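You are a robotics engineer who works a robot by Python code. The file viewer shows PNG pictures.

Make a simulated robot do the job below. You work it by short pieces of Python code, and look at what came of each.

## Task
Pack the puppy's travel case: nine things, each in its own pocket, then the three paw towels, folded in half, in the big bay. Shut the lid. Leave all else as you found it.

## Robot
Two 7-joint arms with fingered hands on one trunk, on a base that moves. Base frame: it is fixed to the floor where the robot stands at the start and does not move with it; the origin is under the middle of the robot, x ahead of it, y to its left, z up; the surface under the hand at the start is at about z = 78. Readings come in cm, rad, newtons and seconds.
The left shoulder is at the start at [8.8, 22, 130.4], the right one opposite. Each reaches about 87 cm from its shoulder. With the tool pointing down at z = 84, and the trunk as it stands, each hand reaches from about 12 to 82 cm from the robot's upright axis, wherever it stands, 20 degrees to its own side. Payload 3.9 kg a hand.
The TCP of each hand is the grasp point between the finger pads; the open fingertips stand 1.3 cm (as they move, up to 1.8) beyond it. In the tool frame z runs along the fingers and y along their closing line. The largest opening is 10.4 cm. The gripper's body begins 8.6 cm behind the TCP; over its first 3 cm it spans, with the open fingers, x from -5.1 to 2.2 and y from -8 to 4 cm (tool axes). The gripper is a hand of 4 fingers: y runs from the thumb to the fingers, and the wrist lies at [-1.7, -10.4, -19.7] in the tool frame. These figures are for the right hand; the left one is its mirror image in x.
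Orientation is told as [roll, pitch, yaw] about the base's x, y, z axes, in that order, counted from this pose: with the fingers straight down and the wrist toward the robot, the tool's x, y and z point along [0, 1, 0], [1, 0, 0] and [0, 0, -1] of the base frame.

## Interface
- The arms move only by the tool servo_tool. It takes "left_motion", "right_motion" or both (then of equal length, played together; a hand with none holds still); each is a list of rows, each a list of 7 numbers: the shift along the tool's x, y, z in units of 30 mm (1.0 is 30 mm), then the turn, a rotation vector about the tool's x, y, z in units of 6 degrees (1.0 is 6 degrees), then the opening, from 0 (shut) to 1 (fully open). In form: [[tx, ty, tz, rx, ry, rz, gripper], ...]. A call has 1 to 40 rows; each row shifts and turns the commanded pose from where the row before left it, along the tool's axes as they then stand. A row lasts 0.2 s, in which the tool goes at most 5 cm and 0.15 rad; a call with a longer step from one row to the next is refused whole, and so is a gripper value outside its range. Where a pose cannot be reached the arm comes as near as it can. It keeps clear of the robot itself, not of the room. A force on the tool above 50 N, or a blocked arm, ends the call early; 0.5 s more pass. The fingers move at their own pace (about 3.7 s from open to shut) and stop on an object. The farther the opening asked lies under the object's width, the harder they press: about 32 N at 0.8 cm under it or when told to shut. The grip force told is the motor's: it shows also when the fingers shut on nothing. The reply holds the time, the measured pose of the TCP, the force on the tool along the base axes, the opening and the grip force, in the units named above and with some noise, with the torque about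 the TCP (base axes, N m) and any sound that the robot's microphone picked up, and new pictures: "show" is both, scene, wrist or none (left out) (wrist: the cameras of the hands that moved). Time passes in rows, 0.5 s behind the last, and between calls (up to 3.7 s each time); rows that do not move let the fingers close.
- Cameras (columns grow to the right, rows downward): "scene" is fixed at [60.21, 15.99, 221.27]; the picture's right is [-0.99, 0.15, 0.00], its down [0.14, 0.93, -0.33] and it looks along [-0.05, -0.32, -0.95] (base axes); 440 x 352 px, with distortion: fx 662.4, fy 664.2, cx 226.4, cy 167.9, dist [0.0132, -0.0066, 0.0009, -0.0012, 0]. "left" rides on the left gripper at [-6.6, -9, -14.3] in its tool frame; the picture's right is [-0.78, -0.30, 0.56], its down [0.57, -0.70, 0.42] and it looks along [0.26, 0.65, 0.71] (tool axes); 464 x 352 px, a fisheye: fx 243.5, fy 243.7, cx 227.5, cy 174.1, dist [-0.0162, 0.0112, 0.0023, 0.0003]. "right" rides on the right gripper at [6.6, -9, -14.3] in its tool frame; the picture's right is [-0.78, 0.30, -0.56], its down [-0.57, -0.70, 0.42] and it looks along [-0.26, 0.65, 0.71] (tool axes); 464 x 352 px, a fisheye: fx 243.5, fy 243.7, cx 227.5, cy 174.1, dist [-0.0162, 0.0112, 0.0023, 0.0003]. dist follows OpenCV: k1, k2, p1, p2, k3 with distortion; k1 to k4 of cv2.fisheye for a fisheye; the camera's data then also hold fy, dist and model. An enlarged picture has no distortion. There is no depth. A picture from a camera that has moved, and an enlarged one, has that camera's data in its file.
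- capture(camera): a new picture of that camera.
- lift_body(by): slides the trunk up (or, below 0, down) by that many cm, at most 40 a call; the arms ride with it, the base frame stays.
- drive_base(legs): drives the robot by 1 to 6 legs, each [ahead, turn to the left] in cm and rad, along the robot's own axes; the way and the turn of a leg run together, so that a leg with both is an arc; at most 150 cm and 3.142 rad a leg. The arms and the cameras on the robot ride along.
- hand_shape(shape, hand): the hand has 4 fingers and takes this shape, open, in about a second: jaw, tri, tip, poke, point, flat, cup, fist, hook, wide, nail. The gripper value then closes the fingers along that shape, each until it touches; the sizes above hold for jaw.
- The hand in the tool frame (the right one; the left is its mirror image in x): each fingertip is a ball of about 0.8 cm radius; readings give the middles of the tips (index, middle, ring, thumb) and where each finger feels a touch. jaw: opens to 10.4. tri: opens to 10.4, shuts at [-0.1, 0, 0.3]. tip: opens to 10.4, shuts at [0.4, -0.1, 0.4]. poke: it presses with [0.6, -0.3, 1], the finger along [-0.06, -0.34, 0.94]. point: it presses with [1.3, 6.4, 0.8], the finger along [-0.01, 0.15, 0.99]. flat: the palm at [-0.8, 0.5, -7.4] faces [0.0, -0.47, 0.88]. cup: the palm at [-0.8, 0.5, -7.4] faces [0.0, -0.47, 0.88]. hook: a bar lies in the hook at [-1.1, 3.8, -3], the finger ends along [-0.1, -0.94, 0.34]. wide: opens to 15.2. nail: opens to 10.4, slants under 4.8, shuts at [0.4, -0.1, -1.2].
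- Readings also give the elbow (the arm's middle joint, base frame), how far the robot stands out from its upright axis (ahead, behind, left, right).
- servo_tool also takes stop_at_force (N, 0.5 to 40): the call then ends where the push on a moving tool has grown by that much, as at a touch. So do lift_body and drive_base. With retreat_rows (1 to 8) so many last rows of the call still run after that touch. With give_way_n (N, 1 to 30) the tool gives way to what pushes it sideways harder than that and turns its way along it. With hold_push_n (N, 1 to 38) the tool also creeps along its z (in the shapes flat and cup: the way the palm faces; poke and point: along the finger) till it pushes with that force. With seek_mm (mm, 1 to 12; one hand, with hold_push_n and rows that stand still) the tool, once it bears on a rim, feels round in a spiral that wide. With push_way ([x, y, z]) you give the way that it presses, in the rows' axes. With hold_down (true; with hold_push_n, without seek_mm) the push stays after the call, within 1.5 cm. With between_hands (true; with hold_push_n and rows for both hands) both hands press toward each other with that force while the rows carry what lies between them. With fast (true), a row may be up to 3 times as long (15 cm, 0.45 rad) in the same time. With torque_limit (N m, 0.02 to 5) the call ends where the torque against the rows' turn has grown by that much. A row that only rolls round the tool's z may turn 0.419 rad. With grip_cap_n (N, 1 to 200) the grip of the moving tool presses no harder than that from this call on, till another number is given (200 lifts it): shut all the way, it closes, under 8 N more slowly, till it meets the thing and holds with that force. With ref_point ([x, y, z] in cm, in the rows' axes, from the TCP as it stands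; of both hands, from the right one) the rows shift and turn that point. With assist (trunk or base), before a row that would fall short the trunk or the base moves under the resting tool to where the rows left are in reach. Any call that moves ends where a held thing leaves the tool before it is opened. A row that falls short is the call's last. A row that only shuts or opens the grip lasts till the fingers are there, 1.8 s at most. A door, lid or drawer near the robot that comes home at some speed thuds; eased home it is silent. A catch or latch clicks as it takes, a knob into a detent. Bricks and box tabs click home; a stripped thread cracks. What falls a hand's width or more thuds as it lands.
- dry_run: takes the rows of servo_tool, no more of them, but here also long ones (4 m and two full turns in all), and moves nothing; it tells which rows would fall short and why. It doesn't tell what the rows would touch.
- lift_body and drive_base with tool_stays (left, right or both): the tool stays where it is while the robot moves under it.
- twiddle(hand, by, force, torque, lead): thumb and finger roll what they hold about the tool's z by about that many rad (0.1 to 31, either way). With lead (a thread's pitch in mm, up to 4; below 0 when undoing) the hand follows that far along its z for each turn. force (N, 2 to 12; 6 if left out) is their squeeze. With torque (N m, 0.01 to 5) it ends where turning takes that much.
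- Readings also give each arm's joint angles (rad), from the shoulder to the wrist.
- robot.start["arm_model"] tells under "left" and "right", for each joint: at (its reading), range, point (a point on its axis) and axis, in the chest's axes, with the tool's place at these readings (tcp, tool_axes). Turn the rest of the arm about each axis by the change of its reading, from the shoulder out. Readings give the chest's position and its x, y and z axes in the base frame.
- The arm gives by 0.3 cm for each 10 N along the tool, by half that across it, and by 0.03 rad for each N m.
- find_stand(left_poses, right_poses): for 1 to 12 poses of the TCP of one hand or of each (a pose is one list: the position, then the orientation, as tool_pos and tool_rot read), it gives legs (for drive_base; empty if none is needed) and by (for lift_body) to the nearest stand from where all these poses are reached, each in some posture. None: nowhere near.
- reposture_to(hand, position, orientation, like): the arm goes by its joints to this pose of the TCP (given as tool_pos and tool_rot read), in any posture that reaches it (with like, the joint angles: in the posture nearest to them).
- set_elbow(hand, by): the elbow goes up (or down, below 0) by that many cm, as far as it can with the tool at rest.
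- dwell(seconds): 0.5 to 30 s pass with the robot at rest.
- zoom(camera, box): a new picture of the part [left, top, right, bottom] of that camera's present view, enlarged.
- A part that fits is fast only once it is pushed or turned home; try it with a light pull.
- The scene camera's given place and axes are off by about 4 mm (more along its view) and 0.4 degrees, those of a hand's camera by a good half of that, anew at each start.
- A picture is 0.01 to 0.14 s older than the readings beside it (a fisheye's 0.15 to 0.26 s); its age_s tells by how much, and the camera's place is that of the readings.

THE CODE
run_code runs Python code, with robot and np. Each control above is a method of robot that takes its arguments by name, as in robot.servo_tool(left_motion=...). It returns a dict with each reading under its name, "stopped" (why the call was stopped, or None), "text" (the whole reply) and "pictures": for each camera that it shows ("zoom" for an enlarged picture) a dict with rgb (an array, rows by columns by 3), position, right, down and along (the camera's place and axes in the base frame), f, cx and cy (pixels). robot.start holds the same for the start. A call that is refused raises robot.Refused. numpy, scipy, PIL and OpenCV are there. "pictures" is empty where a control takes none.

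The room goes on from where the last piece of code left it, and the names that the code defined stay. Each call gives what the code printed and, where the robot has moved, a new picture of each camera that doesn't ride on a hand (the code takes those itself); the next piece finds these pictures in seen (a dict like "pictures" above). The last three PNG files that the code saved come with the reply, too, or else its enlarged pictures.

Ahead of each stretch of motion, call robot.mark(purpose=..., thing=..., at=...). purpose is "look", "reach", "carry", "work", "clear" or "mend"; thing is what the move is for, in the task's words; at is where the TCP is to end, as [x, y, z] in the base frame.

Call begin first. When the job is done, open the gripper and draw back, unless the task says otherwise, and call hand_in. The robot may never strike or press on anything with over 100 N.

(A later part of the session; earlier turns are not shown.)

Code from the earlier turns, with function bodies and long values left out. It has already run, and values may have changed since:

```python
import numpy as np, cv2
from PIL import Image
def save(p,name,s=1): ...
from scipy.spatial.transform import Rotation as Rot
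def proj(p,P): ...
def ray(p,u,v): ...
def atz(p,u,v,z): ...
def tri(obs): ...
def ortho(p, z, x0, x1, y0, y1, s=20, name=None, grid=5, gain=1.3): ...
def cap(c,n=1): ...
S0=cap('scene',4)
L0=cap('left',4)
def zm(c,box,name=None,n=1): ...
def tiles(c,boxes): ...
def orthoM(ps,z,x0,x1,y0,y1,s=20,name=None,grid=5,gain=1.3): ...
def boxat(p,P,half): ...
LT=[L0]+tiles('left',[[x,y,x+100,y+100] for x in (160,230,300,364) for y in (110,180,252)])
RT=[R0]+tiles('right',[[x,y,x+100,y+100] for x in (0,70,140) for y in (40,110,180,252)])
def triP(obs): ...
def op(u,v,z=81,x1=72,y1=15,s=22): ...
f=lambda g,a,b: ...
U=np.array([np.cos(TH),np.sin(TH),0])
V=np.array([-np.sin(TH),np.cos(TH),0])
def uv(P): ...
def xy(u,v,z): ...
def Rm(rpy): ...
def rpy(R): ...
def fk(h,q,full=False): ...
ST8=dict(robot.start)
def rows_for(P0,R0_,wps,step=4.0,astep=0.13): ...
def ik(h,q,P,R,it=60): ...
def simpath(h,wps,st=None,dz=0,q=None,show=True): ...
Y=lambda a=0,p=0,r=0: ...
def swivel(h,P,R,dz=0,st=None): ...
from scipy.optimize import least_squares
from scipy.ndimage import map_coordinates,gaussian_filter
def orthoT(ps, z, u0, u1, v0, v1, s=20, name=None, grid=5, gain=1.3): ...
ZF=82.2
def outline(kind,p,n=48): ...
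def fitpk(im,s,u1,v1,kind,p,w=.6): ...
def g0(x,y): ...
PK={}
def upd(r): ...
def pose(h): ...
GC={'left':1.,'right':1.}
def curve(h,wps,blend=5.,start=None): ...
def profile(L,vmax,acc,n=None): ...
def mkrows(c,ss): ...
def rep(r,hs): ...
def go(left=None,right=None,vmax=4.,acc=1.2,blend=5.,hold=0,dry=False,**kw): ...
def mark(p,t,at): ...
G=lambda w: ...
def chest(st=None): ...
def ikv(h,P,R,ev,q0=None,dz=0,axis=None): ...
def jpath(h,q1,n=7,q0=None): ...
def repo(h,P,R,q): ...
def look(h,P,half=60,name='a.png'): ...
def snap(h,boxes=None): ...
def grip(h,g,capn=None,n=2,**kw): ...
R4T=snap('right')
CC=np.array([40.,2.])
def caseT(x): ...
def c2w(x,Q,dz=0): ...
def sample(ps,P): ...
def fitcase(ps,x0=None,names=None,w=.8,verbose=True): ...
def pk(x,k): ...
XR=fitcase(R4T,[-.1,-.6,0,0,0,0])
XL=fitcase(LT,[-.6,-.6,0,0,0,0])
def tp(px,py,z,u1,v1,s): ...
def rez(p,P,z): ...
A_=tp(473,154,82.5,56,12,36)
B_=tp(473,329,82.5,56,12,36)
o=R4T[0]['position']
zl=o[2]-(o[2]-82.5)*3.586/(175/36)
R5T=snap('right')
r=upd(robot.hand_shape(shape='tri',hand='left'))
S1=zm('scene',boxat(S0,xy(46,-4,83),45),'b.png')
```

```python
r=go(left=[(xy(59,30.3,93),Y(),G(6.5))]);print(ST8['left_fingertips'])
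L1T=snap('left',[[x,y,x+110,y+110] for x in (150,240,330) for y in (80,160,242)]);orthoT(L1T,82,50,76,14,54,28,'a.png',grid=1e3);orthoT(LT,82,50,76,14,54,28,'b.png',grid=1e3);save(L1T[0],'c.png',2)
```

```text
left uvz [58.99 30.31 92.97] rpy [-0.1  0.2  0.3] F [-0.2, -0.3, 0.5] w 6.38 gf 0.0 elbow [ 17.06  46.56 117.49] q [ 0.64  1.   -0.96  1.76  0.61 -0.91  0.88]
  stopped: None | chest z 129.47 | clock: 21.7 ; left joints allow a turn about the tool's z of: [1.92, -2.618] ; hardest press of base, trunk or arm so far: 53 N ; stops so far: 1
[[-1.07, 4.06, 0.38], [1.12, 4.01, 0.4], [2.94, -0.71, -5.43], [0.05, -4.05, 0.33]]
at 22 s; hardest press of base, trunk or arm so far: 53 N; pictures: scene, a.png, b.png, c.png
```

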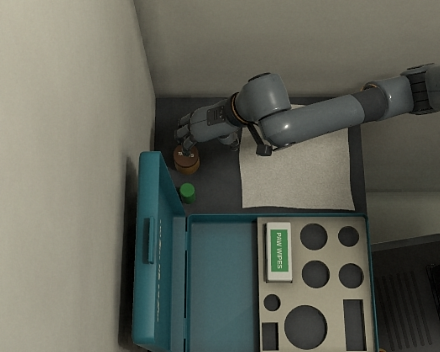

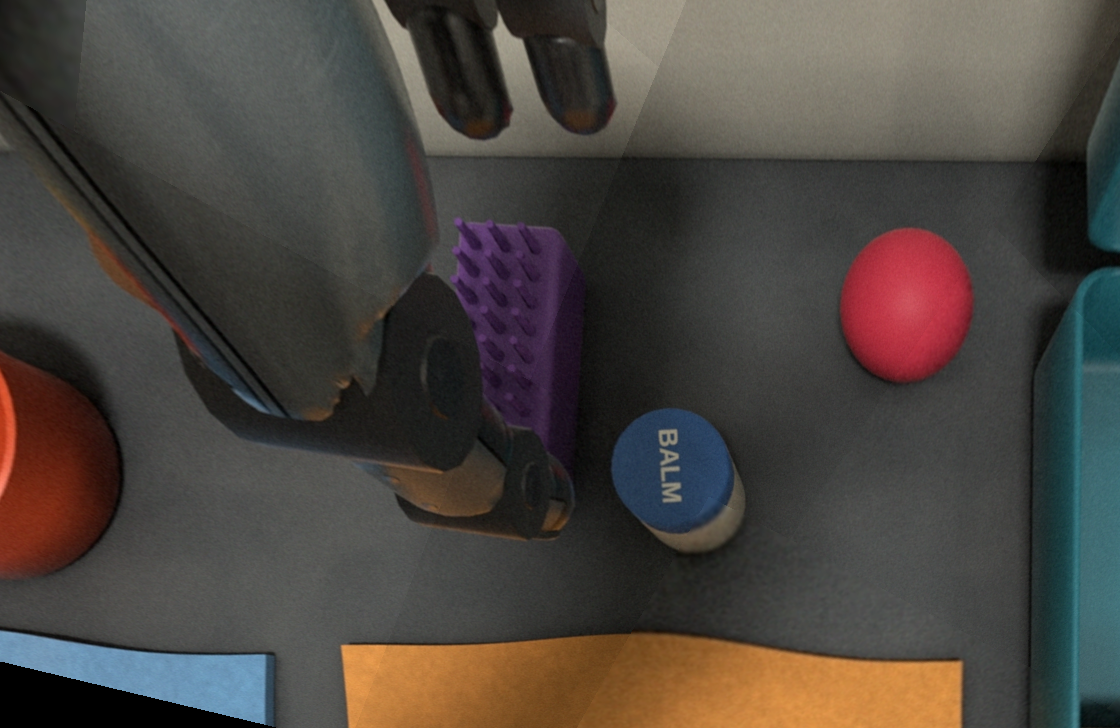

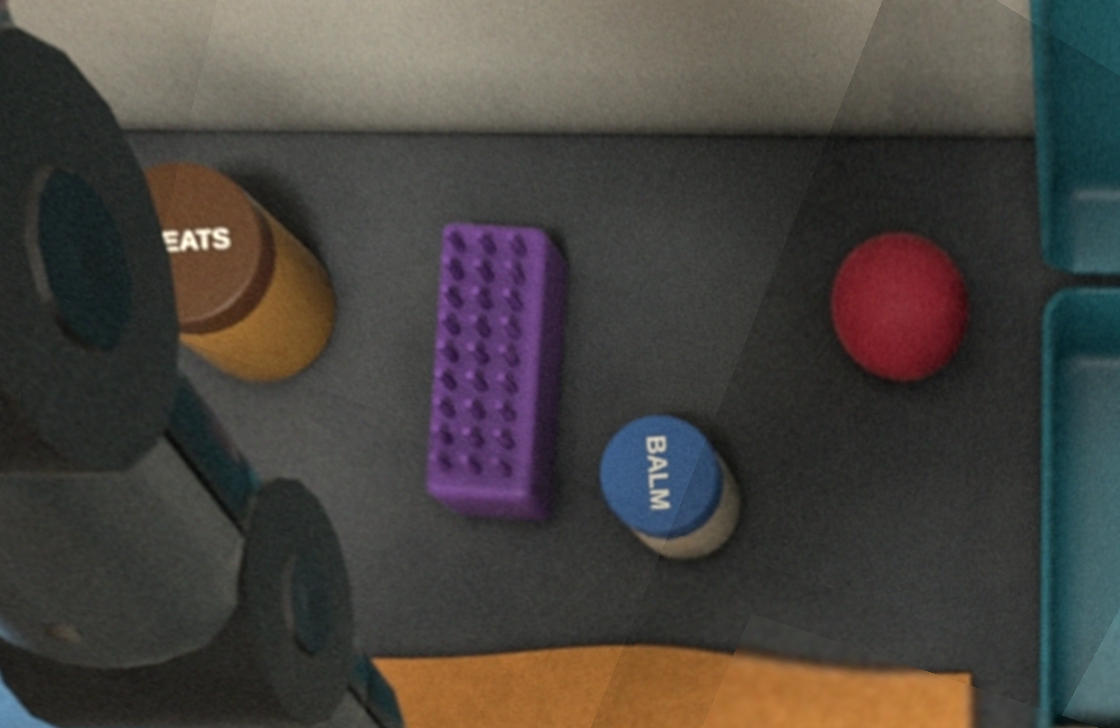

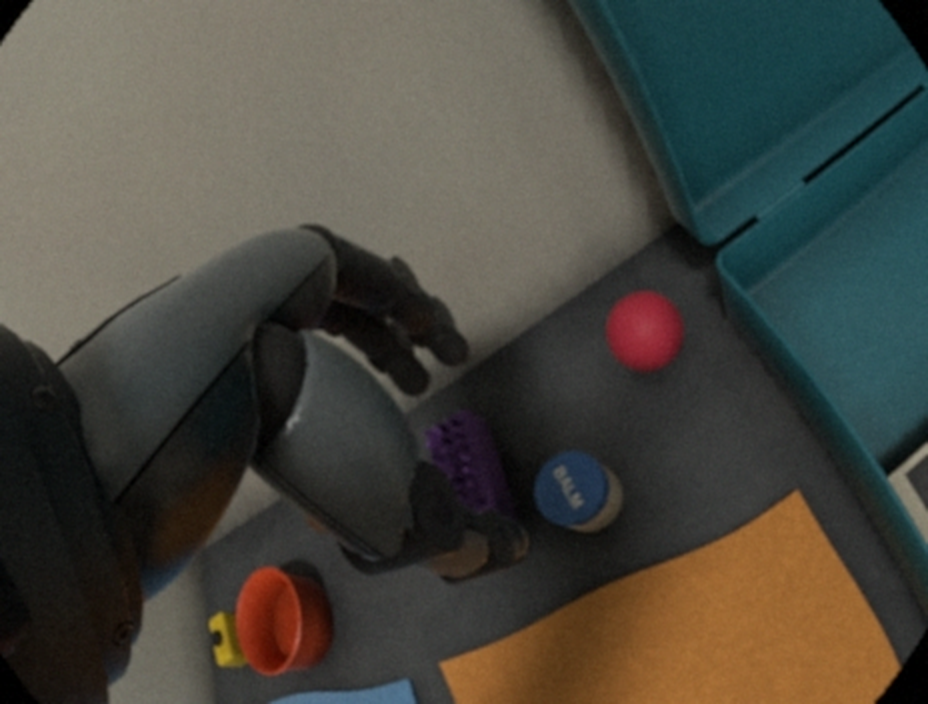

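```python
def W3(Q): Q=np.atleast_2d(Q);return Q[:,:1]*U+Q[:,1:2]*V+Q[:,2:]*np.array([0,0,1.])
def edgefit(ps,model,x0,w=.5,prior=None,it=5,name=None,maskf=None):
    # model(x)-> points (n,3) base, normals (n,3) base
    x=np.array(x0,float);o=np.array(ps[0]['position'])
    for k in range(it):
        P,N=model(x);t=np.linspace(-w,w,41);X=(P[:,None]+N[:,None]*t[None,:,None]);I=sample(ps,X.reshape(-1,3)).reshape(len(P),41,3)
        I=np.log(I+12);D=np.linalg.norm(np.gradient(I,axis=1),axis=2)*np.exp(-(t/w)**2*.7);D=np.nan_to_num(D);j=D[:,1:-1].argmax(1)+1;ok=D.max(1)>.012
        E=X[np.arange(len(P)),j];d=E-o;d/=np.linalg.norm(d,axis=1)[:,None]
        def f(x):
            P,N=model(x);n=N-d*(N*d).sum(1)[:,None];T=np.cross(N,model.T(x)*0+d) if False else None
            m=np.cross(model.T(x),d);m/=np.linalg.norm(m,axis=1)[:,None]
            r=((P-o)*m).sum(1)[ok]
            return np.r_[r,prior(x)] if prior else r
        r=least_squares(f,x,loss='cauchy',f_scale=max(.025,w/8));x=r.x;w=max(w*.6,.15)
    if name:
        p=max(ps[1:] or ps,key=lambda p:-np.linalg.norm(proj(p,P.mean(0))[0]-np.array(p['rgb'].shape[1::-1])/2));im=cv2.resize(np.clip(p['rgb']*1.3,0,255).astype(np.uint8),None,fx=2,fy=2,interpolation=cv2.INTER_CUBIC)
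        for q in proj(p,model(x)[0]):cv2.circle(im,(int(q[0]*2+.5),int(q[1]*2+.5)),1,(0,255,255),-1)
        Image.fromarray(im).save(name)
    return x,np.median(np.abs(r.fun)),int((np.abs(r.fun)<.05).sum())
def cylmodel(o,r,rb=None,h=None,top=(0,360),bot=70):
    o=uv(o);rb=rb or r
    def ang(x):
        a0=np.arctan2(o[1]-x[1],o[0]-x[0]);return a0+np.radians(np.linspace(*top,60)),a0+np.radians(np.linspace(-bot,bot,30 if bot else 0))
    def m(x):
        a,b=ang(x);zb=x[2]-h if h else x[3]
        P=np.r_[np.c_[x[0]+r*np.cos(a),x[1]+r*np.sin(a),0*a+x[2]],np.c_[x[0]+rb*np.cos(b),x[1]+rb*np.sin(b),0*b+zb]];c=np.r_[a,b]
        return W3(P),W3(np.c_[np.cos(c),np.sin(c),0*c])
    def T(x): c=np.r_[ang(x)];return W3(np.c_[-np.sin(c),np.cos(c),0*c])
    m.T=T;return m
def near(h,P,half=50):
    p=cap(h);return [p,zm(h,boxat(p,P,half))]
B=near('left',xy(59,29.7,81),45)
for r_ in(2.05,2.1,2.15):
    print(r_,edgefit(B,cylmodel(B[0]['position'],r_,top=(70,290)),[58.8,29.7,83.2,78.7],name='a.png'),edgefit(LT,cylmodel(LT[0]['position'],r_,top=(70,290)),[58.7,30.2,83.2,78.7]))
print(triP([(L1T[0],tp(962,661,82,76,54,28)),(L0,tp(970,674,82,76,54,28))]))
```

```text
2.05 (array([58.95054557, 29.80211514, 82.94102679, 79.39438888]), np.float64(0.007017721771143237), 90) (array([58.35630941, 29.84345131, 84.31635144, 80.84460138]), np.float64(0.014583641036756134), 87)
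2.1 (array([59.17498997, 29.95581658, 82.33396832, 78.69366676]), np.float64(0.0067797178621056275), 90) (array([58.75165896, 30.18916465, 83.00164428, 79.44773627]), np.float64(0.014676156432789966), 86)
2.15 (array([59.39093437, 30.10363507, 81.74622367, 78.02142704]), np.float64(0.006908791718061469), 90) (array([59.15915261, 30.54783283, 81.65070505, 78.01156143]), np.float64(0.014676405051796237), 86)
(array([54.66, 11.66, 80.27]), array([0.17, 0.17]))
at 22 s; hardest press of base, trunk or arm so far: 53 N; pictures: a.png
```

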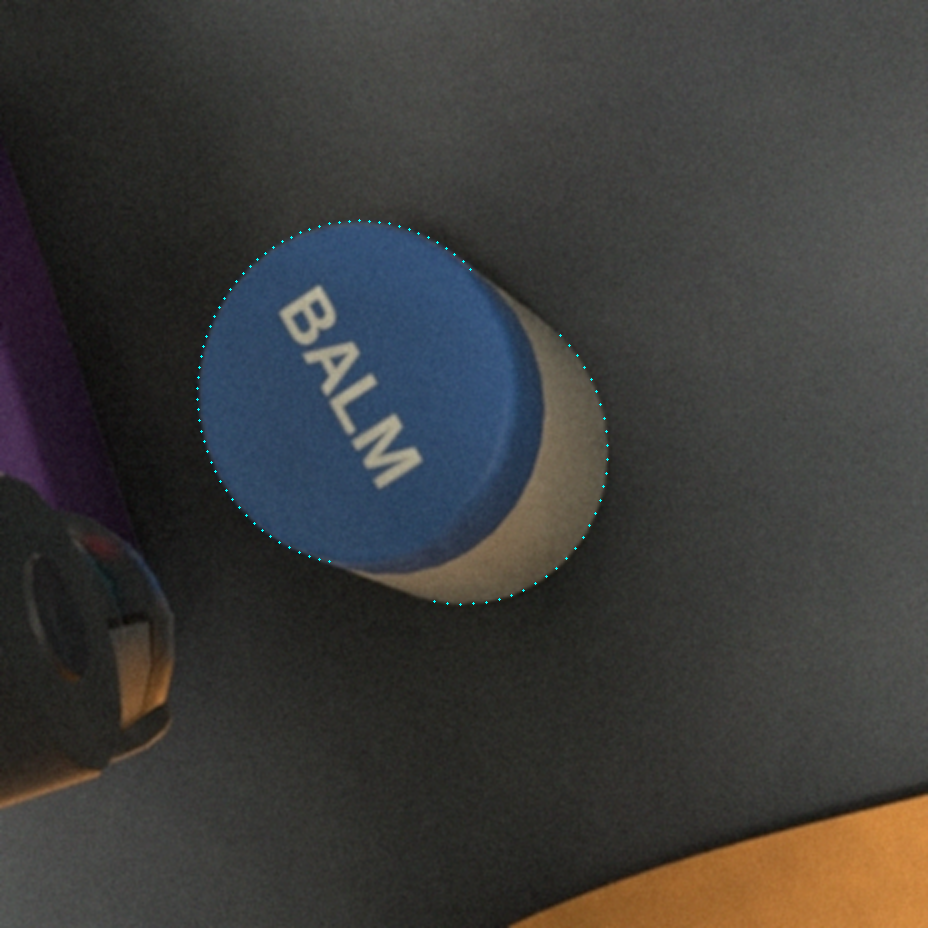

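```python
mark('reach','balm',xy(59.25,30,81.6))
r=go(left=[(xy(59.25,30,85),Y(),G(6.2)),(xy(59.25,30,81.6),Y(),G(6.2))],vmax=2.5,acc=.8,blend=1.5)
r=grip('left',0.,8)
B=near('left',xy(59.25,30,81),60);print(edgefit(B,cylmodel(B[0]['position'],2.115,top=(70,290)),[59.25,30,82.1,78.4],name='a.png'))
print(pk(XL,'balm'))
go(left=[(xy(58.5,29.5,91),Y(),0),(xy(30.3,-8.1,91),Y(-45)),(xy(30.3,-8.1,86.5),Y(-45))],dry=True)
simpath('left',[(xy(58.5,29.5,91),Y()),(xy(30.3,-8.1,91),Y(-45)),(xy(30.3,-8.1,84),Y(-45))])
```

```text
left uvz [59.19 29.99 81.6 ] rpy [-0.1  0.1 -0.3] F [0.0, 0.2, 0.0] w 6.15 gf 0.1 elbow [ 17.71  42.91 112.79] q [ 0.58  0.81 -1.06  1.45  0.44 -0.69  0.91]
  stopped: None | chest z 129.5 | clock: 23.5 ; left joints allow a turn about the tool's z of: [0.524, -1.92] ; hardest press of base, trunk or arm so far: 53 N ; stops so far: 1
left uvz [59.2  30.   81.65] rpy [-0.1  0.  -0.3] F [-0.2, 0.1, 0.2] w 3.48 gf 7.7 elbow [ 17.71  42.91 112.79] q [ 0.57  0.81 -1.06  1.45  0.44 -0.69  0.91]
  stopped: None | chest z 129.49 | clock: 25.6 ; left_mean force: [-0.1, 0.1, 0.26] ; left_touch: [[-0.74, 1.92, 0.29], [0.83, 1.96, 0.38], -, [-0.03, -2.08, 0.3]] ; right_mean force: [-0.02, 0.12, -0.08] ; left joints allow a turn about the tool's z of: [0.524, -1.92] ; hardest press of base, trunk or arm so far: 53 N ; stops so far: 1
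[[-0.94, 2.38, 0.45], [1.05, 2.42, 0.37], [3.04, -0.7, -6.15], [0.02, -2.71, 0.27]]
(array([58.94767455, 29.83864305, 82.42761118, 78.90083767]), np.float64(0.012990479768034247), 74)
[30.14 -8.21 82.46]
18 every row is in reach
[58. 30. 91.] elbow uvz [ 16.95  46.12 116.74] v range 43.3 46.1 wrist [ 48.06  31.18 110.65] err 0.000 [ 0.62  0.98 -1.    1.74  0.56 -0.88  0.92]
[30. -8. 91.] elbow uvz [ 18.48  34.6  106.84] v range 34.6 46.4 wrist [ 24.1    0.47 110.65] err 0.000 [ 0.55  0.47 -1.52  2.19  0.06 -1.24  0.88]
[30. -8. 84.] elbow uvz [ 16.68  34.35 105.73] v range 34.3 34.6 wrist [ 24.1    0.47 103.65] err 0.000 [ 0.49  0.46 -1.58  2.   -0.04 -1.06  0.91]
at 26 s; hardest press of base, trunk or arm so far: 53 N; pictures: scene, a.png
```

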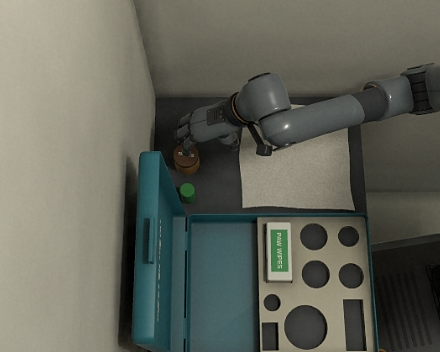

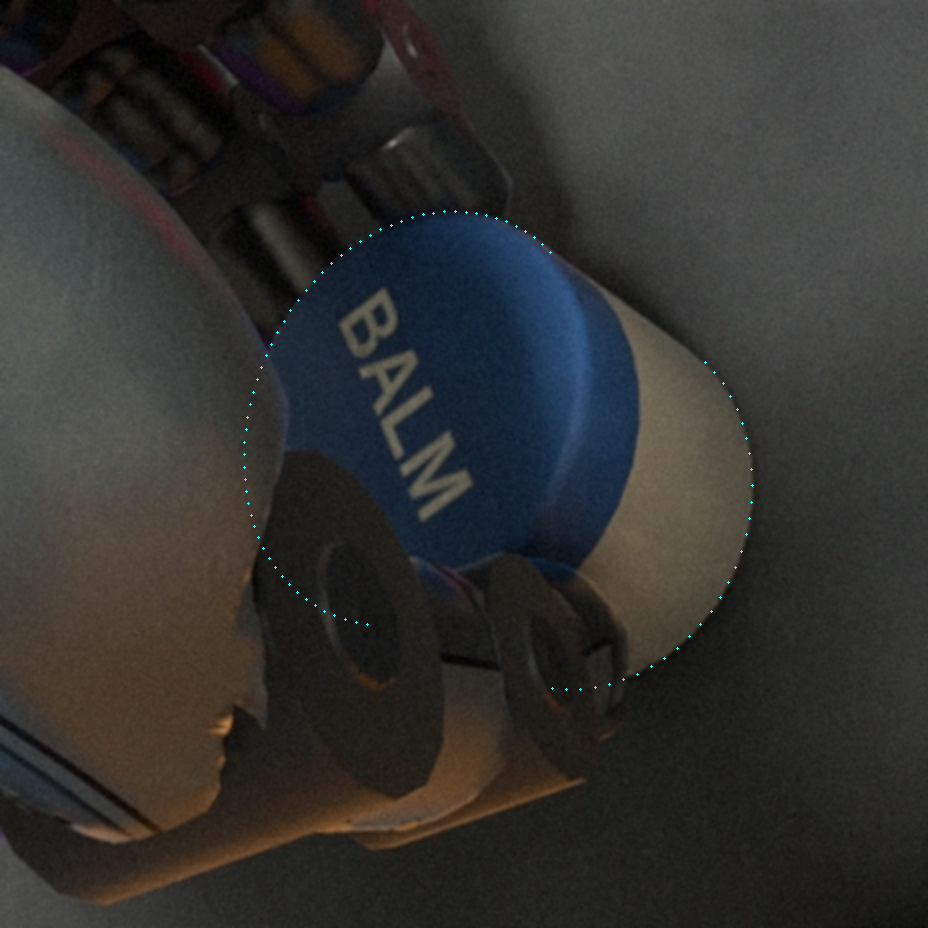

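```python
mark('carry','balm',xy(30.3,-8.1,84))
r=go(left=[(xy(58.5,29.5,91.5),Y(),0),(xy(30.4,-8.0,91.5),Y(-45)),(xy(30.4,-8.0,87.8),Y(-45))])
def hsnap(h):
    p=cap(h);bx=[[x,y,x+130,y+130] for x in ((0,110) if h=='right' else (224,334)) for y in (20,120,222)]
    return [p]+tiles(h,bx)+[zm(h,[150,150,290,290] if h=='right' else [174,150,314,290])]
T=hsnap('left');XL=fitcase(T,XL);print(pk(XL,'balm'))
P=uv(pose('left')[0]);print(edgefit(T,cylmodel(T[0]['position'],2.115,top=(70,290)),[P[0]-.15,P[1],P[2]+.7,P[2]-2.8],name='a.png'))
save(T[0],'b.png',2);zm('scene',boxat(S0,xy(32,-5,86),45),'c.png')
```

```text
left uvz [30.49 -8.11 87.52] rpy [  0.3   0.  -44.9] F [-0.1, -0.1, -0.2] w 3.45 gf 6.3 elbow [ 17.5   34.5  106.22] q [ 0.52  0.47 -1.54  2.09  0.01 -1.16  0.89]
  stopped: None | chest z 129.43 | clock: 29.7 ; left_touch: [[-0.71, 1.91, 0.45], [0.77, 1.93, 0.35], -, [-0.14, -2.1, 0.29]] ; left joints allow a turn about the tool's z of: [3.142, -1.396] ; hardest press of base, trunk or arm so far: 53 N ; stops so far: 1
case fit [-1.14 -1.04  0.3 ] [-0.17 -0.55 -0.91] n 196 med 0.024
[29.58 -8.51 82.44]
(array([30.7434133 , -8.24481637, 87.62852357, 83.47356223]), np.float64(0.018672803351675427), 65)
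at 30 s; hardest press of base, trunk or arm so far: 53 N; pictures: scene, a.png, b.png, c.png
```

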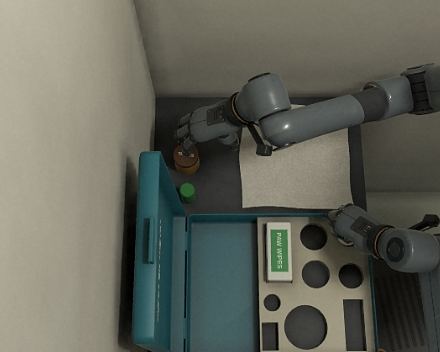

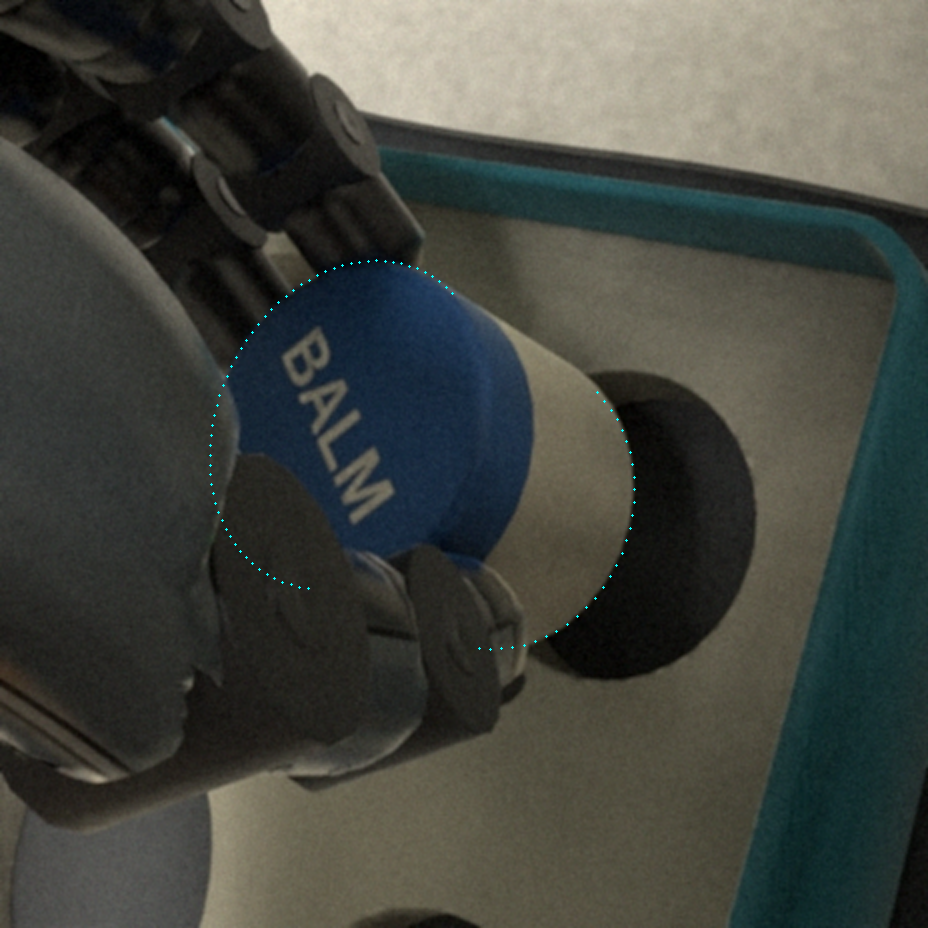

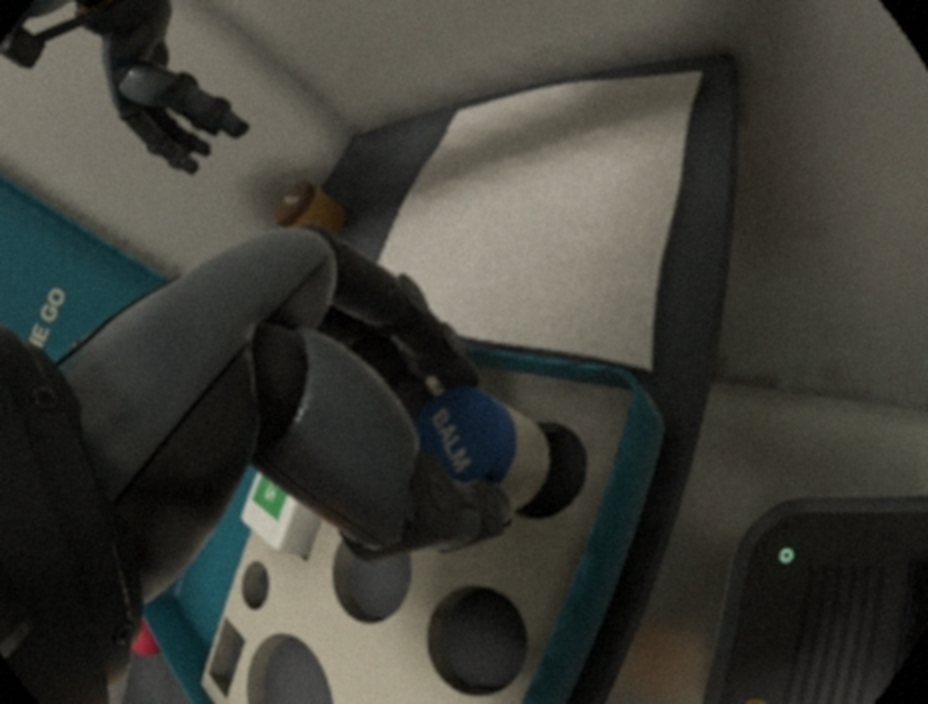

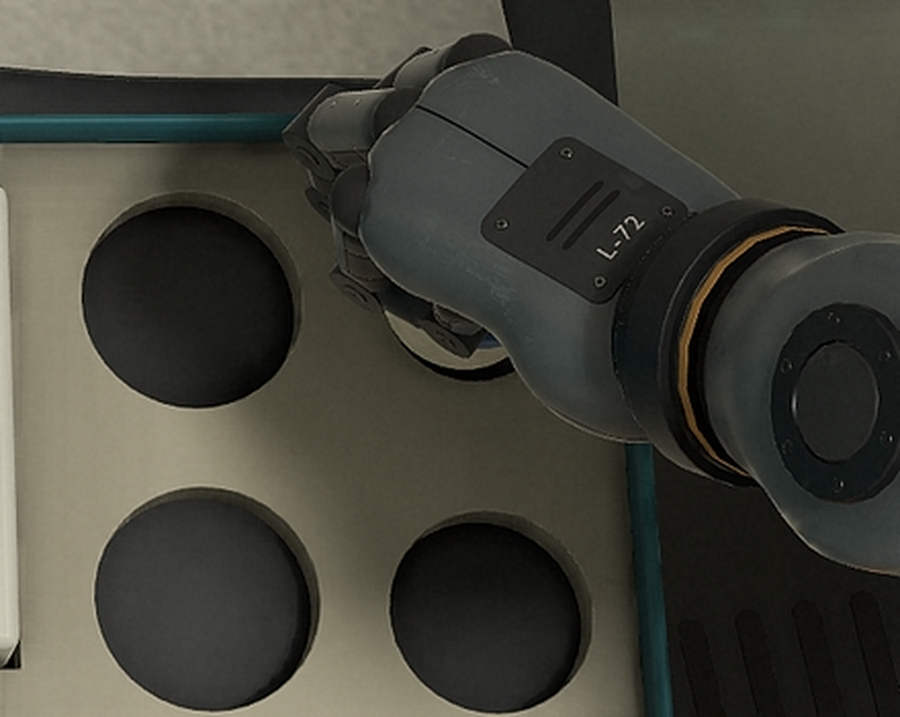

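```python
def reproj(ps,ref):
    h,w=ref['rgb'].shape[:2];vv,uu=np.mgrid[0:h,0:w]
    out=np.zeros((h,w,3),np.uint8);x=(uu-ref['cx'])/ref['f'];y=(vv-ref['cy'])/ref['f']
    for p in ps:
        P=p['position']+x.reshape(-1,1)*p['right']+y.reshape(-1,1)*p['down']+p['along']
        q=proj(p,P).reshape(h,w,2).astype(np.float32);hh,ww=p['rgb'].shape[:2];ok=(q[...,0]>1)&(q[...,0]<ww-2)&(q[...,1]>1)&(q[...,1]<hh-2)
        out[ok]=cv2.remap(p['rgb'],q[...,0],q[...,1],cv2.INTER_CUBIC)[ok]
    return out
def cmpv(T,B,name='a.png'):
    a=reproj(T,B[1]);b=B[1]['rgb'];e=cv2.Canny(cv2.GaussianBlur(b,(0,0),1.2),12,28)>0
    a=np.clip(a*1.5,0,255).astype(np.uint8);a[e]=[0,255,0];Image.fromarray(a).resize((928,928),Image.LANCZOS).save(name)
cmpv(T,B)
for h_ in(3.55,3.7):print(edgefit(T,cylmodel(T[0]['position'],2.115,h=h_,top=(70,290)),[P[0]-.15,P[1],P[2]+.7]))
orthoT(T,82.44,25,45,-14,6,45,'b.png',grid=1)
```

```text
(array([30.17445514, -8.14556687, 88.18322232]), np.float64(0.01464491427130632), 62)
(array([30.31324371, -8.16322753, 88.05412538]), np.float64(0.015131422053101584), 68)
at 30 s; hardest press of base, trunk or arm so far: 53 N; pictures: a.png, b.png
```

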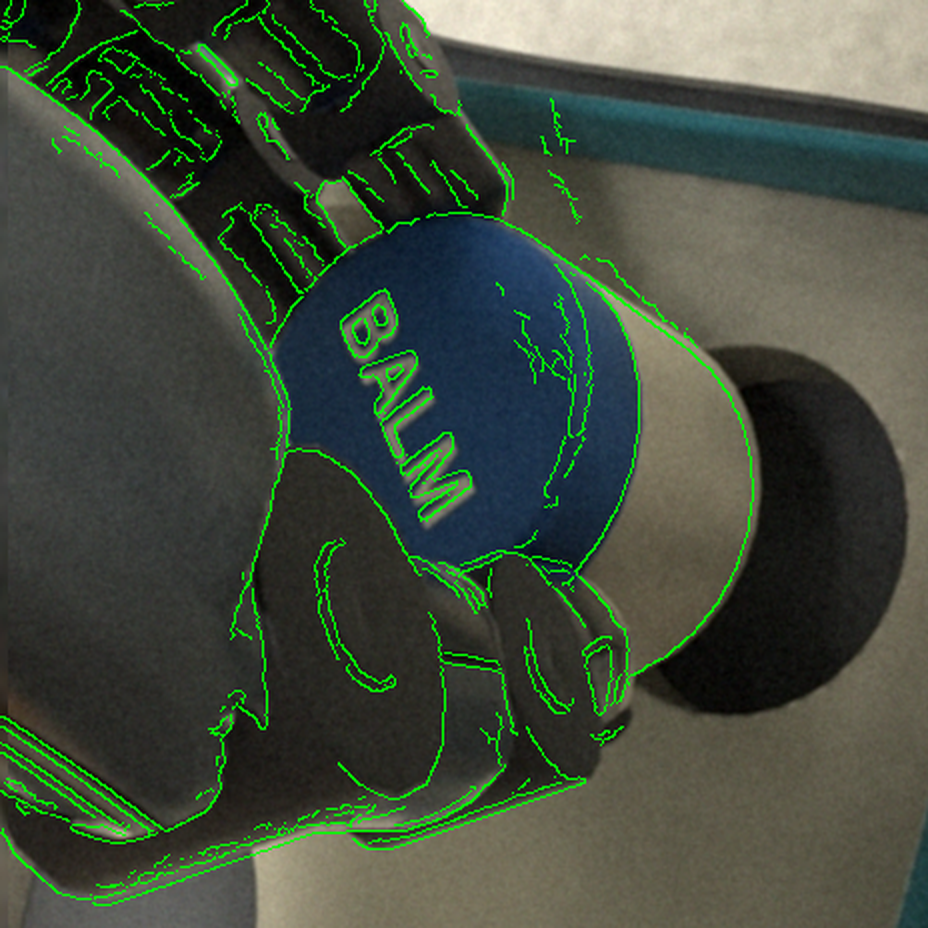

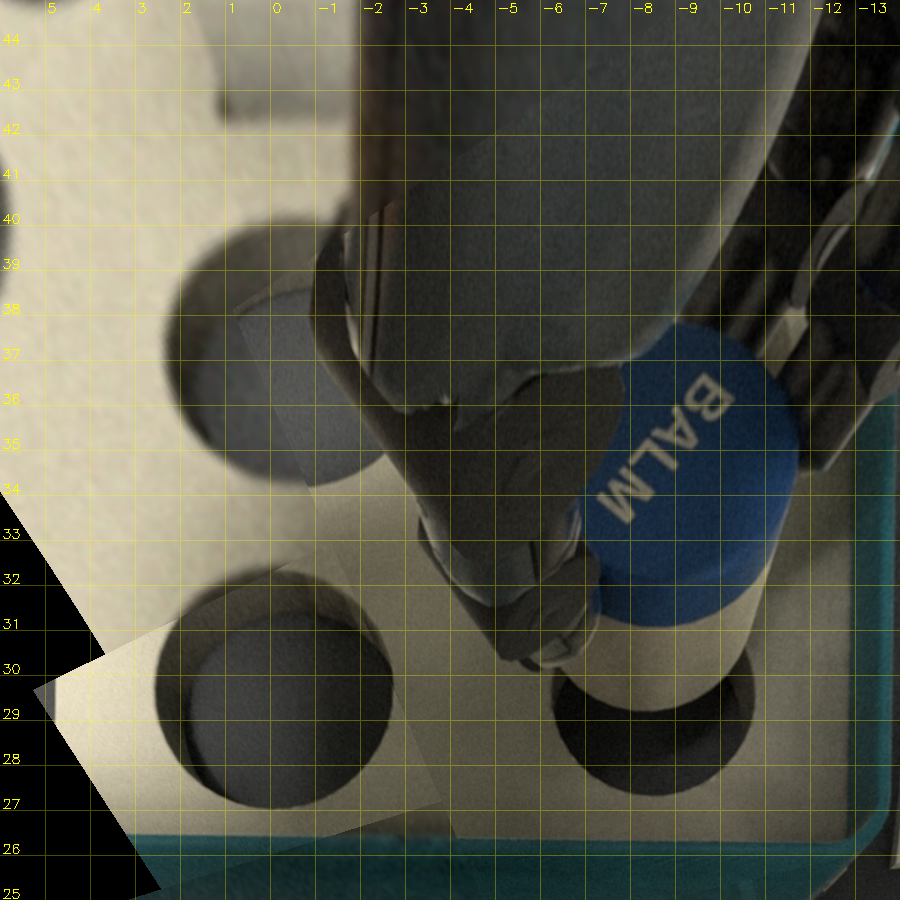

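```python
r=go(left=[(xy(29.77,-8.47,86.3),Y(-45)),(xy(29.77,-8.47,83.4),Y(-45))],vmax=.5,acc=.4,blend=.3,stop_at_force=4)
T=near('left',xy(29.6,-8.5,83),70);save(T[1],'a.png',2)
```

```text
left uvz [29.8  -8.52 84.09] rpy [  0.2   0.  -44.9] F [-0.1, -0.1, 0.7] w 3.51 gf 8.4 elbow [ 16.65  34.08 105.51] q [ 0.48  0.45 -1.59  2.   -0.05 -1.08  0.92]
  stopped: stopped in row 10 (left hand): the force on the tool changed by as much as was asked; the commanded pose now lies on the row's line, as far along as the tool got | chest z 129.43 | clock: 32.3 ; left_touch: [[-0.74, 1.9, 0.38], [0.81, 1.9, 0.46], -, [-0.18, -2.15, 0.34]] ; left joints allow a turn about the tool's z of: [1.047, -1.396] ; hardest press of base, trunk or arm so far: 53 N ; stops so far: 1 ; stopped in row 10 (left hand): the force on the tool changed by as much as was asked; the commanded pose now lies on the row's line, as far along as the tool got
at 32 s; hardest press of base, trunk or arm so far: 53 N; pictures: scene, a.png
```

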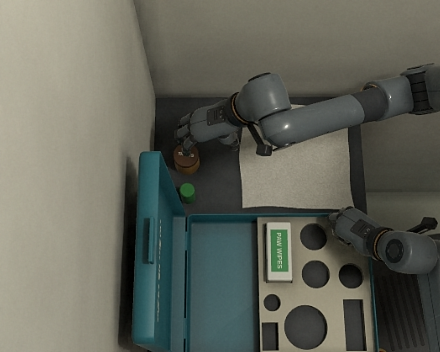

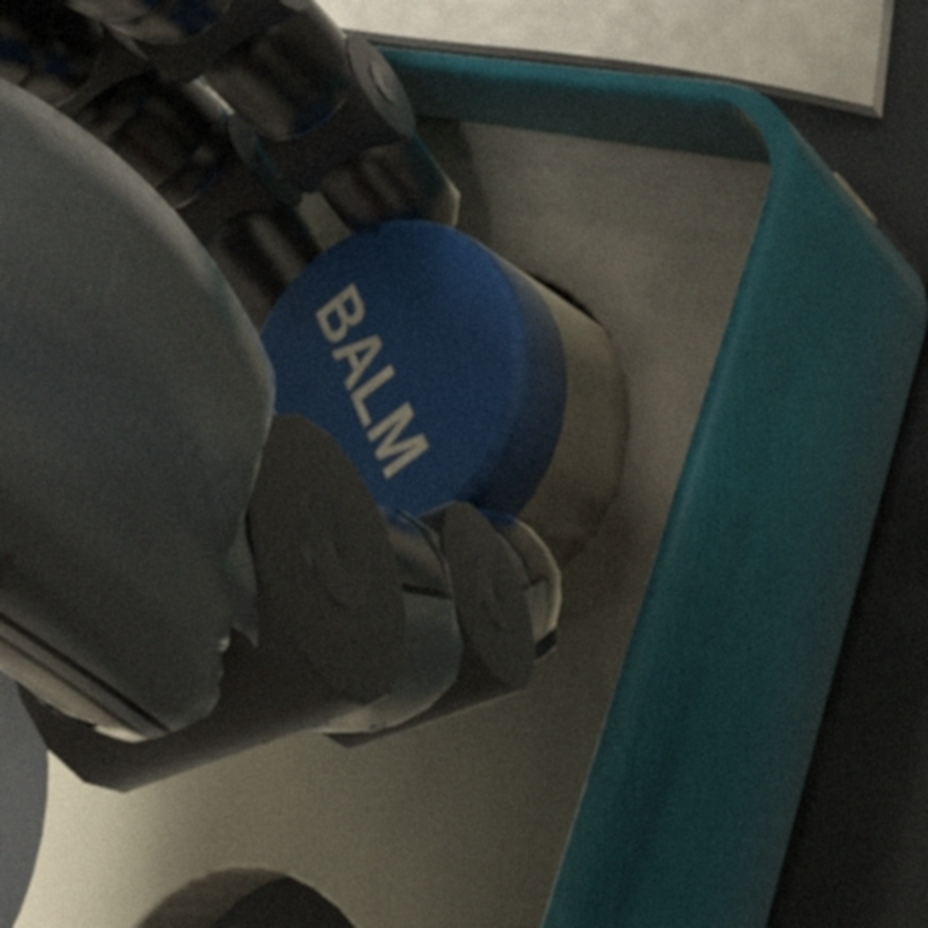

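```python
mark('clear','balm',xy(29.8,-8.5,90))
r=grip('left',G(5.0),n=1)
mark('reach','ball',xy(65.75,21.55,81.1))
r=go(left=[(xy(29.8,-8.5,91.5),Y(-45),G(5.0)),(xy(50,17,93),Y(-12),G(6.8)),(xy(65.3,21.7,92),Y(0)),(xy(65.6,21.6,86.5),Y(0))])
def sphmodel(o,r,arc=(0,360)):
    def fr(x):
        c=W3(x[:3])[0];d=c-o;D=np.linalg.norm(d);d/=D;e1=np.cross(d,[0,0,1.]);e1/=np.linalg.norm(e1);e2=np.cross(d,e1);a=np.radians(np.linspace(*arc,80))[:,None]
        N=np.cos(a)*e1+np.sin(a)*e2;return c-d*r*r/D+N*r*np.sqrt(1-r*r/D/D),N,np.cross(N,d)
    m=lambda x:fr(x)[:2];m.T=lambda x:fr(x)[2];return m
B=near('left',xy(65.75,21.55,81),55)
for r_ in(2.45,2.5):
    print(edgefit(B,sphmodel(B[0]['position'],r_),[65.75,21.55,80.9],name='a.png'),edgefit(L1T,sphmodel(L1T[0]['position'],r_),[65.75,21.55,80.9]))
zm('scene',boxat(S0,xy(36,-3,83),60),'b.png')
```

```text
left uvz [29.79 -8.37 84.07] rpy [  0.2   0.  -44.9] F [-0.1, 0.0, 0.2] w 4.96 gf 0.1 elbow [ 16.56  34.14 105.49] q [ 0.48  0.46 -1.59  2.   -0.05 -1.08  0.92]
  stopped: None | chest z 129.43 | clock: 33.7 ; left_mean force: [-0.12, -0.14, 0.55] ; right_mean force: [-0.01, 0.06, 0.09] ; left joints allow a turn about the tool's z of: [1.047, -1.396] ; hardest press of base, trunk or arm so far: 53 N ; stops so far: 1
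[[-0.95, 3.29, 0.36], [1.09, 3.38, 0.42], [3.03, -0.67, -5.5], [0.01, -3.4, 0.33]]
left uvz [65.73 21.43 86.36] rpy [-0.3  0.1 -0.5] F [-0.1, 0.0, 0.3] w 6.84 gf 0.1 elbow [ 23.95  37.34 113.09] q [ 0.77  0.59 -1.07  1.31  0.49 -0.85  0.89]
  stopped: None | chest z 129.45 | clock: 37.7 ; left joints allow a turn about the tool's z of: [1.222, -1.396] ; hardest press of base, trunk or arm so far: 53 N ; stops so far: 1
(array([65.57482916, 21.22315448, 81.04828311]), np.float64(0.00699062720243937), 73) (array([65.51858709, 21.5713742 , 81.09654231]), np.float64(0.007578833206016711), 79)
(array([65.75658681, 21.35169833, 80.64827697]), np.float64(0.006604951040532825), 73) (array([65.83409059, 21.52945994, 80.56308431]), np.float64(0.007452551520662043), 79)
at 38 s; hardest press of base, trunk or arm so far: 53 N; pictures: scene, a.png, b.png
```

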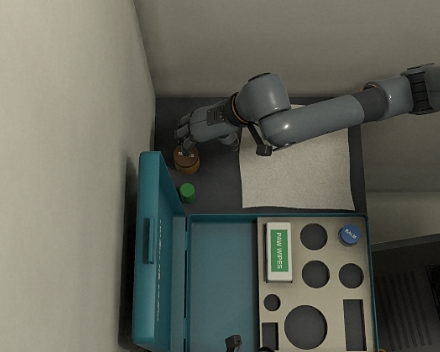

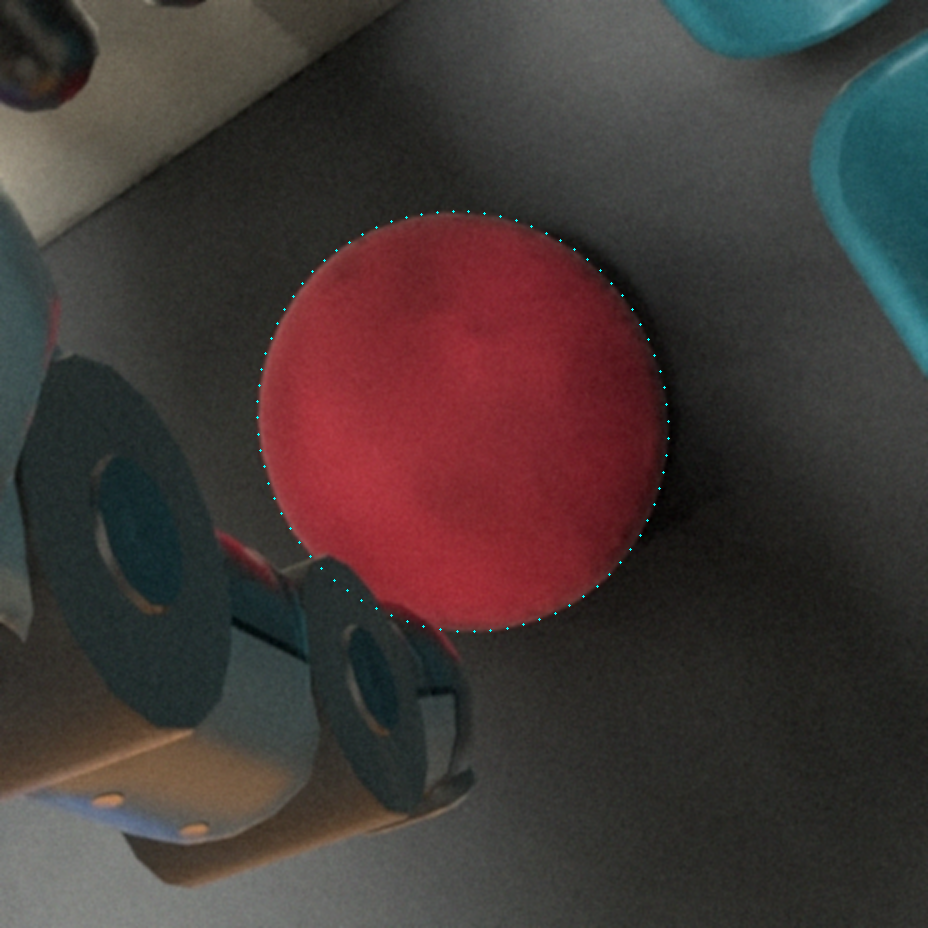

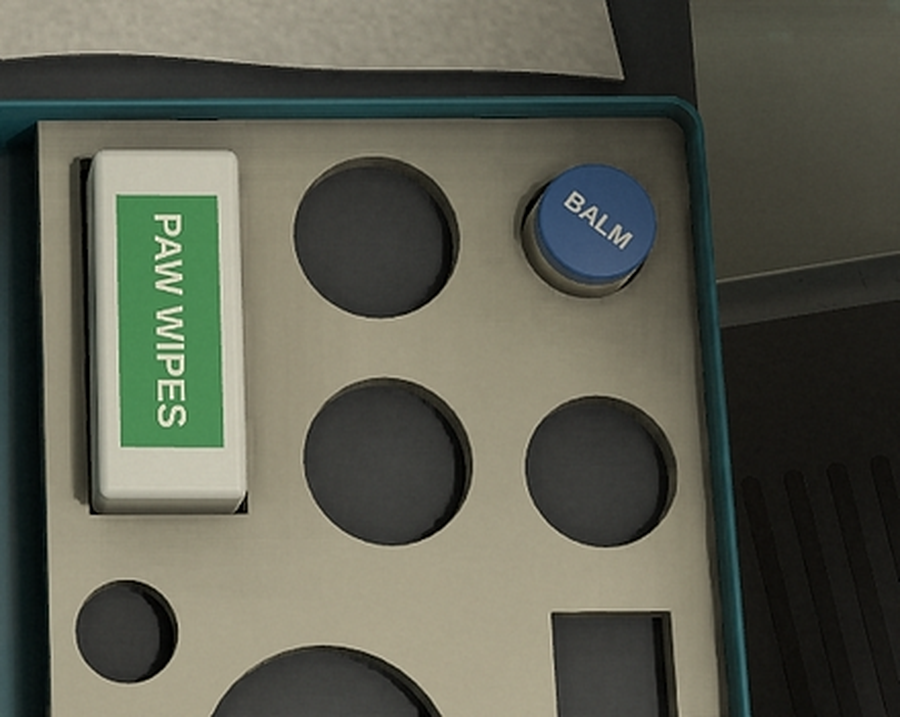

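```python
r=go(left=[(xy(65.7,21.3,81.15),Y(),G(6.8))],vmax=2,acc=.7)
r=grip('left',0.,8)
if ST8['left_gripper_width']>3.5:
    mark('carry','ball',xy(29.8,0,83.7))
    r=go(left=[(xy(64,22,91),Y(),0),(xy(29.9,0,91),Y(-70)),(xy(29.9,0,86.6),Y(-70))])
    T=hsnap('left');XL=fitcase(T,XL);print(pk(XL,'ball'))
    P=uv(pose('left')[0]);print(edgefit(T,sphmodel(T[0]['position'],2.47),[P[0],P[1],P[2]-.3],name='a.png'));save(T[0],'b.png',2)
```

```text
left uvz [65.61 21.33 81.17] rpy [ 0.3  0.1 -0. ] F [-0.3, 0.2, 0.2] w 6.84 gf 0.1 elbow [ 24.02  34.84 111.29] q [ 0.74  0.49 -1.1   1.13  0.42 -0.74  0.91]
  stopped: None | chest z 129.45 | clock: 39.2 ; left joints allow a turn about the tool's z of: [0.524, -1.222] ; hardest press of base, trunk or arm so far: 53 N ; stops so far: 1
left uvz [65.66 21.33 81.12] rpy [ 0.3  0.1 -0. ] F [-0.2, 0.0, 0.1] w 3.71 gf 8.2 elbow [ 24.04  34.74 111.3 ] q [ 0.74  0.49 -1.1   1.13  0.42 -0.74  0.91]
  stopped: None | chest z 129.45 | clock: 41.3 ; left_mean force: [-0.23, 0.02, 0.15] ; left_touch: [[-0.66, 1.88, 0.37], [1.09, 2.01, 0.42], -, [0.09, -2.46, 0.24]] ; right_mean force: [-0.07, -0.08, 0.16] ; left joints allow a turn about the tool's z of: [0.524, -1.222] ; hardest press of base, trunk or arm so far: 53 N ; stops so far: 1
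[[-0.94, 2.53, 0.38], [1.16, 2.48, 0.37], [3.02, -0.7, -6.01], [0.01, -3.0, 0.31]]
left uvz [51.62 13.94 90.97] rpy [  0.1  -0.3 -25.2] F [-0.3, -0.1, 0.0] w 1.51 gf 0.0 elbow [ 17.89  44.26 114.6 ] q [ 0.62  0.88 -1.12  1.97  0.5  -0.91  0.74]
  stopped: stopped in row 8 (left hand): the held thing left the tool; the commanded pose is now the measured one | chest z 129.49 | clock: 43.5 ; left joints allow a turn about the tool's z of: [3.491, -1.745] ; heard: thud ; hardest press of base, trunk or arm so far: 53 N ; stops so far: 1 ; stopped in row 8 (left hand): the held thing left the tool; the commanded pose is now the measured one
case fit [-0.89 -0.99  0.3 ] [-0.08  0.63 -0.64] n 341 med 0.015
[ 2.997e+01 -8.000e-02  8.260e+01]
(array([51.75059257, 13.95503026, 90.48318159]), np.float64(0.04004315045502693), 44)
at 44 s; hardest press of base, trunk or arm so far: 53 N; pictures: scene, a.png, b.png
```

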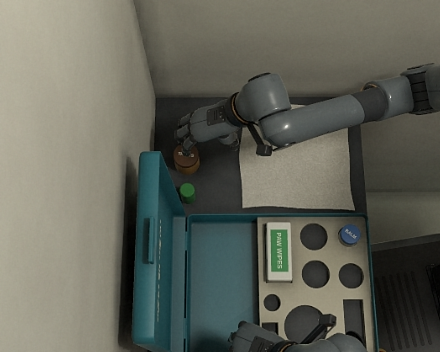

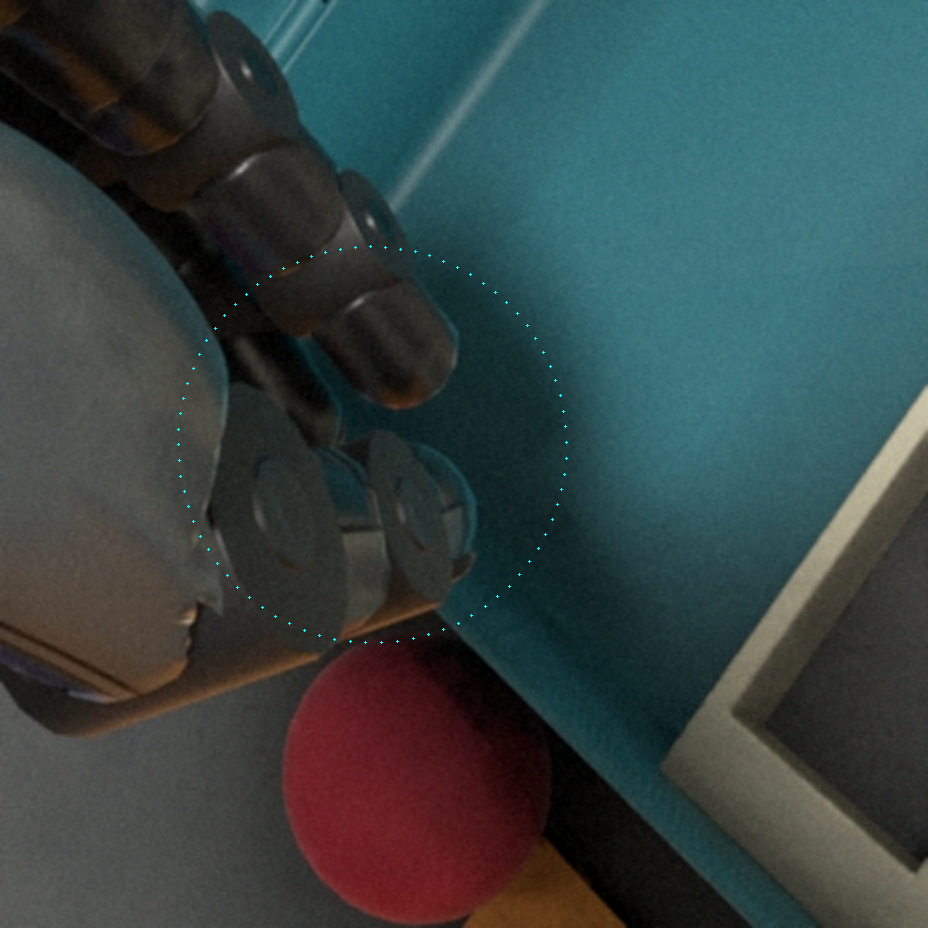

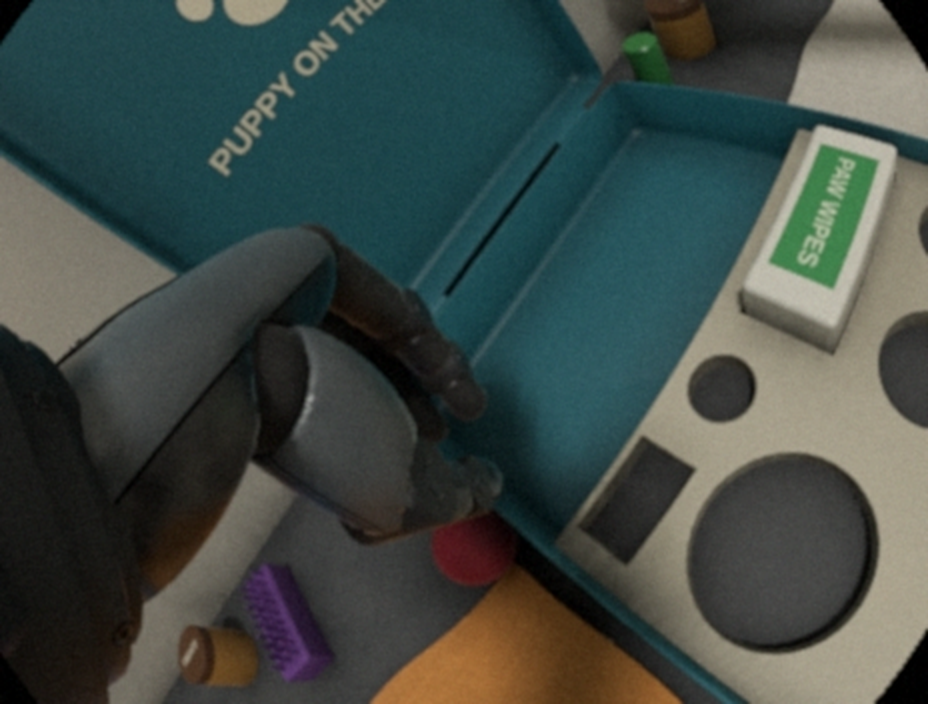

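```python
print(r['text'][-600:])
T=hsnap('left');B=near('left',xy(56,19.5,81),50)
print(edgefit(B,sphmodel(B[0]['position'],2.47),[56,19.5,80.9],w=1.2,it=7,name='a.png'))
orthoT(T+[B[1]],80.9,45,75,8,50,24,'b.png',grid=5);save(T[0],'c.png',2)
```

```text
86, 0.27]]
right_joint angles: [0.079, 0.45, -0.084, 1.962, 0.239, -1.361, 0.407]
right_elbow: [12.52, -34.52, 103.7]
left joints allow a turn about the tool's z of: [3.491, -1.745]
trunk travel left (down, up): [-74.8, 19.2]
robot x, y, heading: [0.06, -0.01, 0.001]
stands out: [63.0, 24.0, 48.0, 42.0]
chest position: [0.09, -0.01, 129.49]
chest axes: [[1.0, 0.0026, -0.0004], [-0.0026, 1.0, 0.0], [0.0004, 0.0, 1.0]]
heard: thud
hardest press of base, trunk or arm so far: 53 N
stops so far: 1
stopped in row 8 (left hand): the held thing left the tool; the commanded pose is now the measured one
(array([54.16918711, 18.71514977, 84.01523139]), np.float64(0.05755644391613046), 24)
at 44 s; hardest press of base, trunk or arm so far: 53 N; pictures: a.png, b.png, c.png
```

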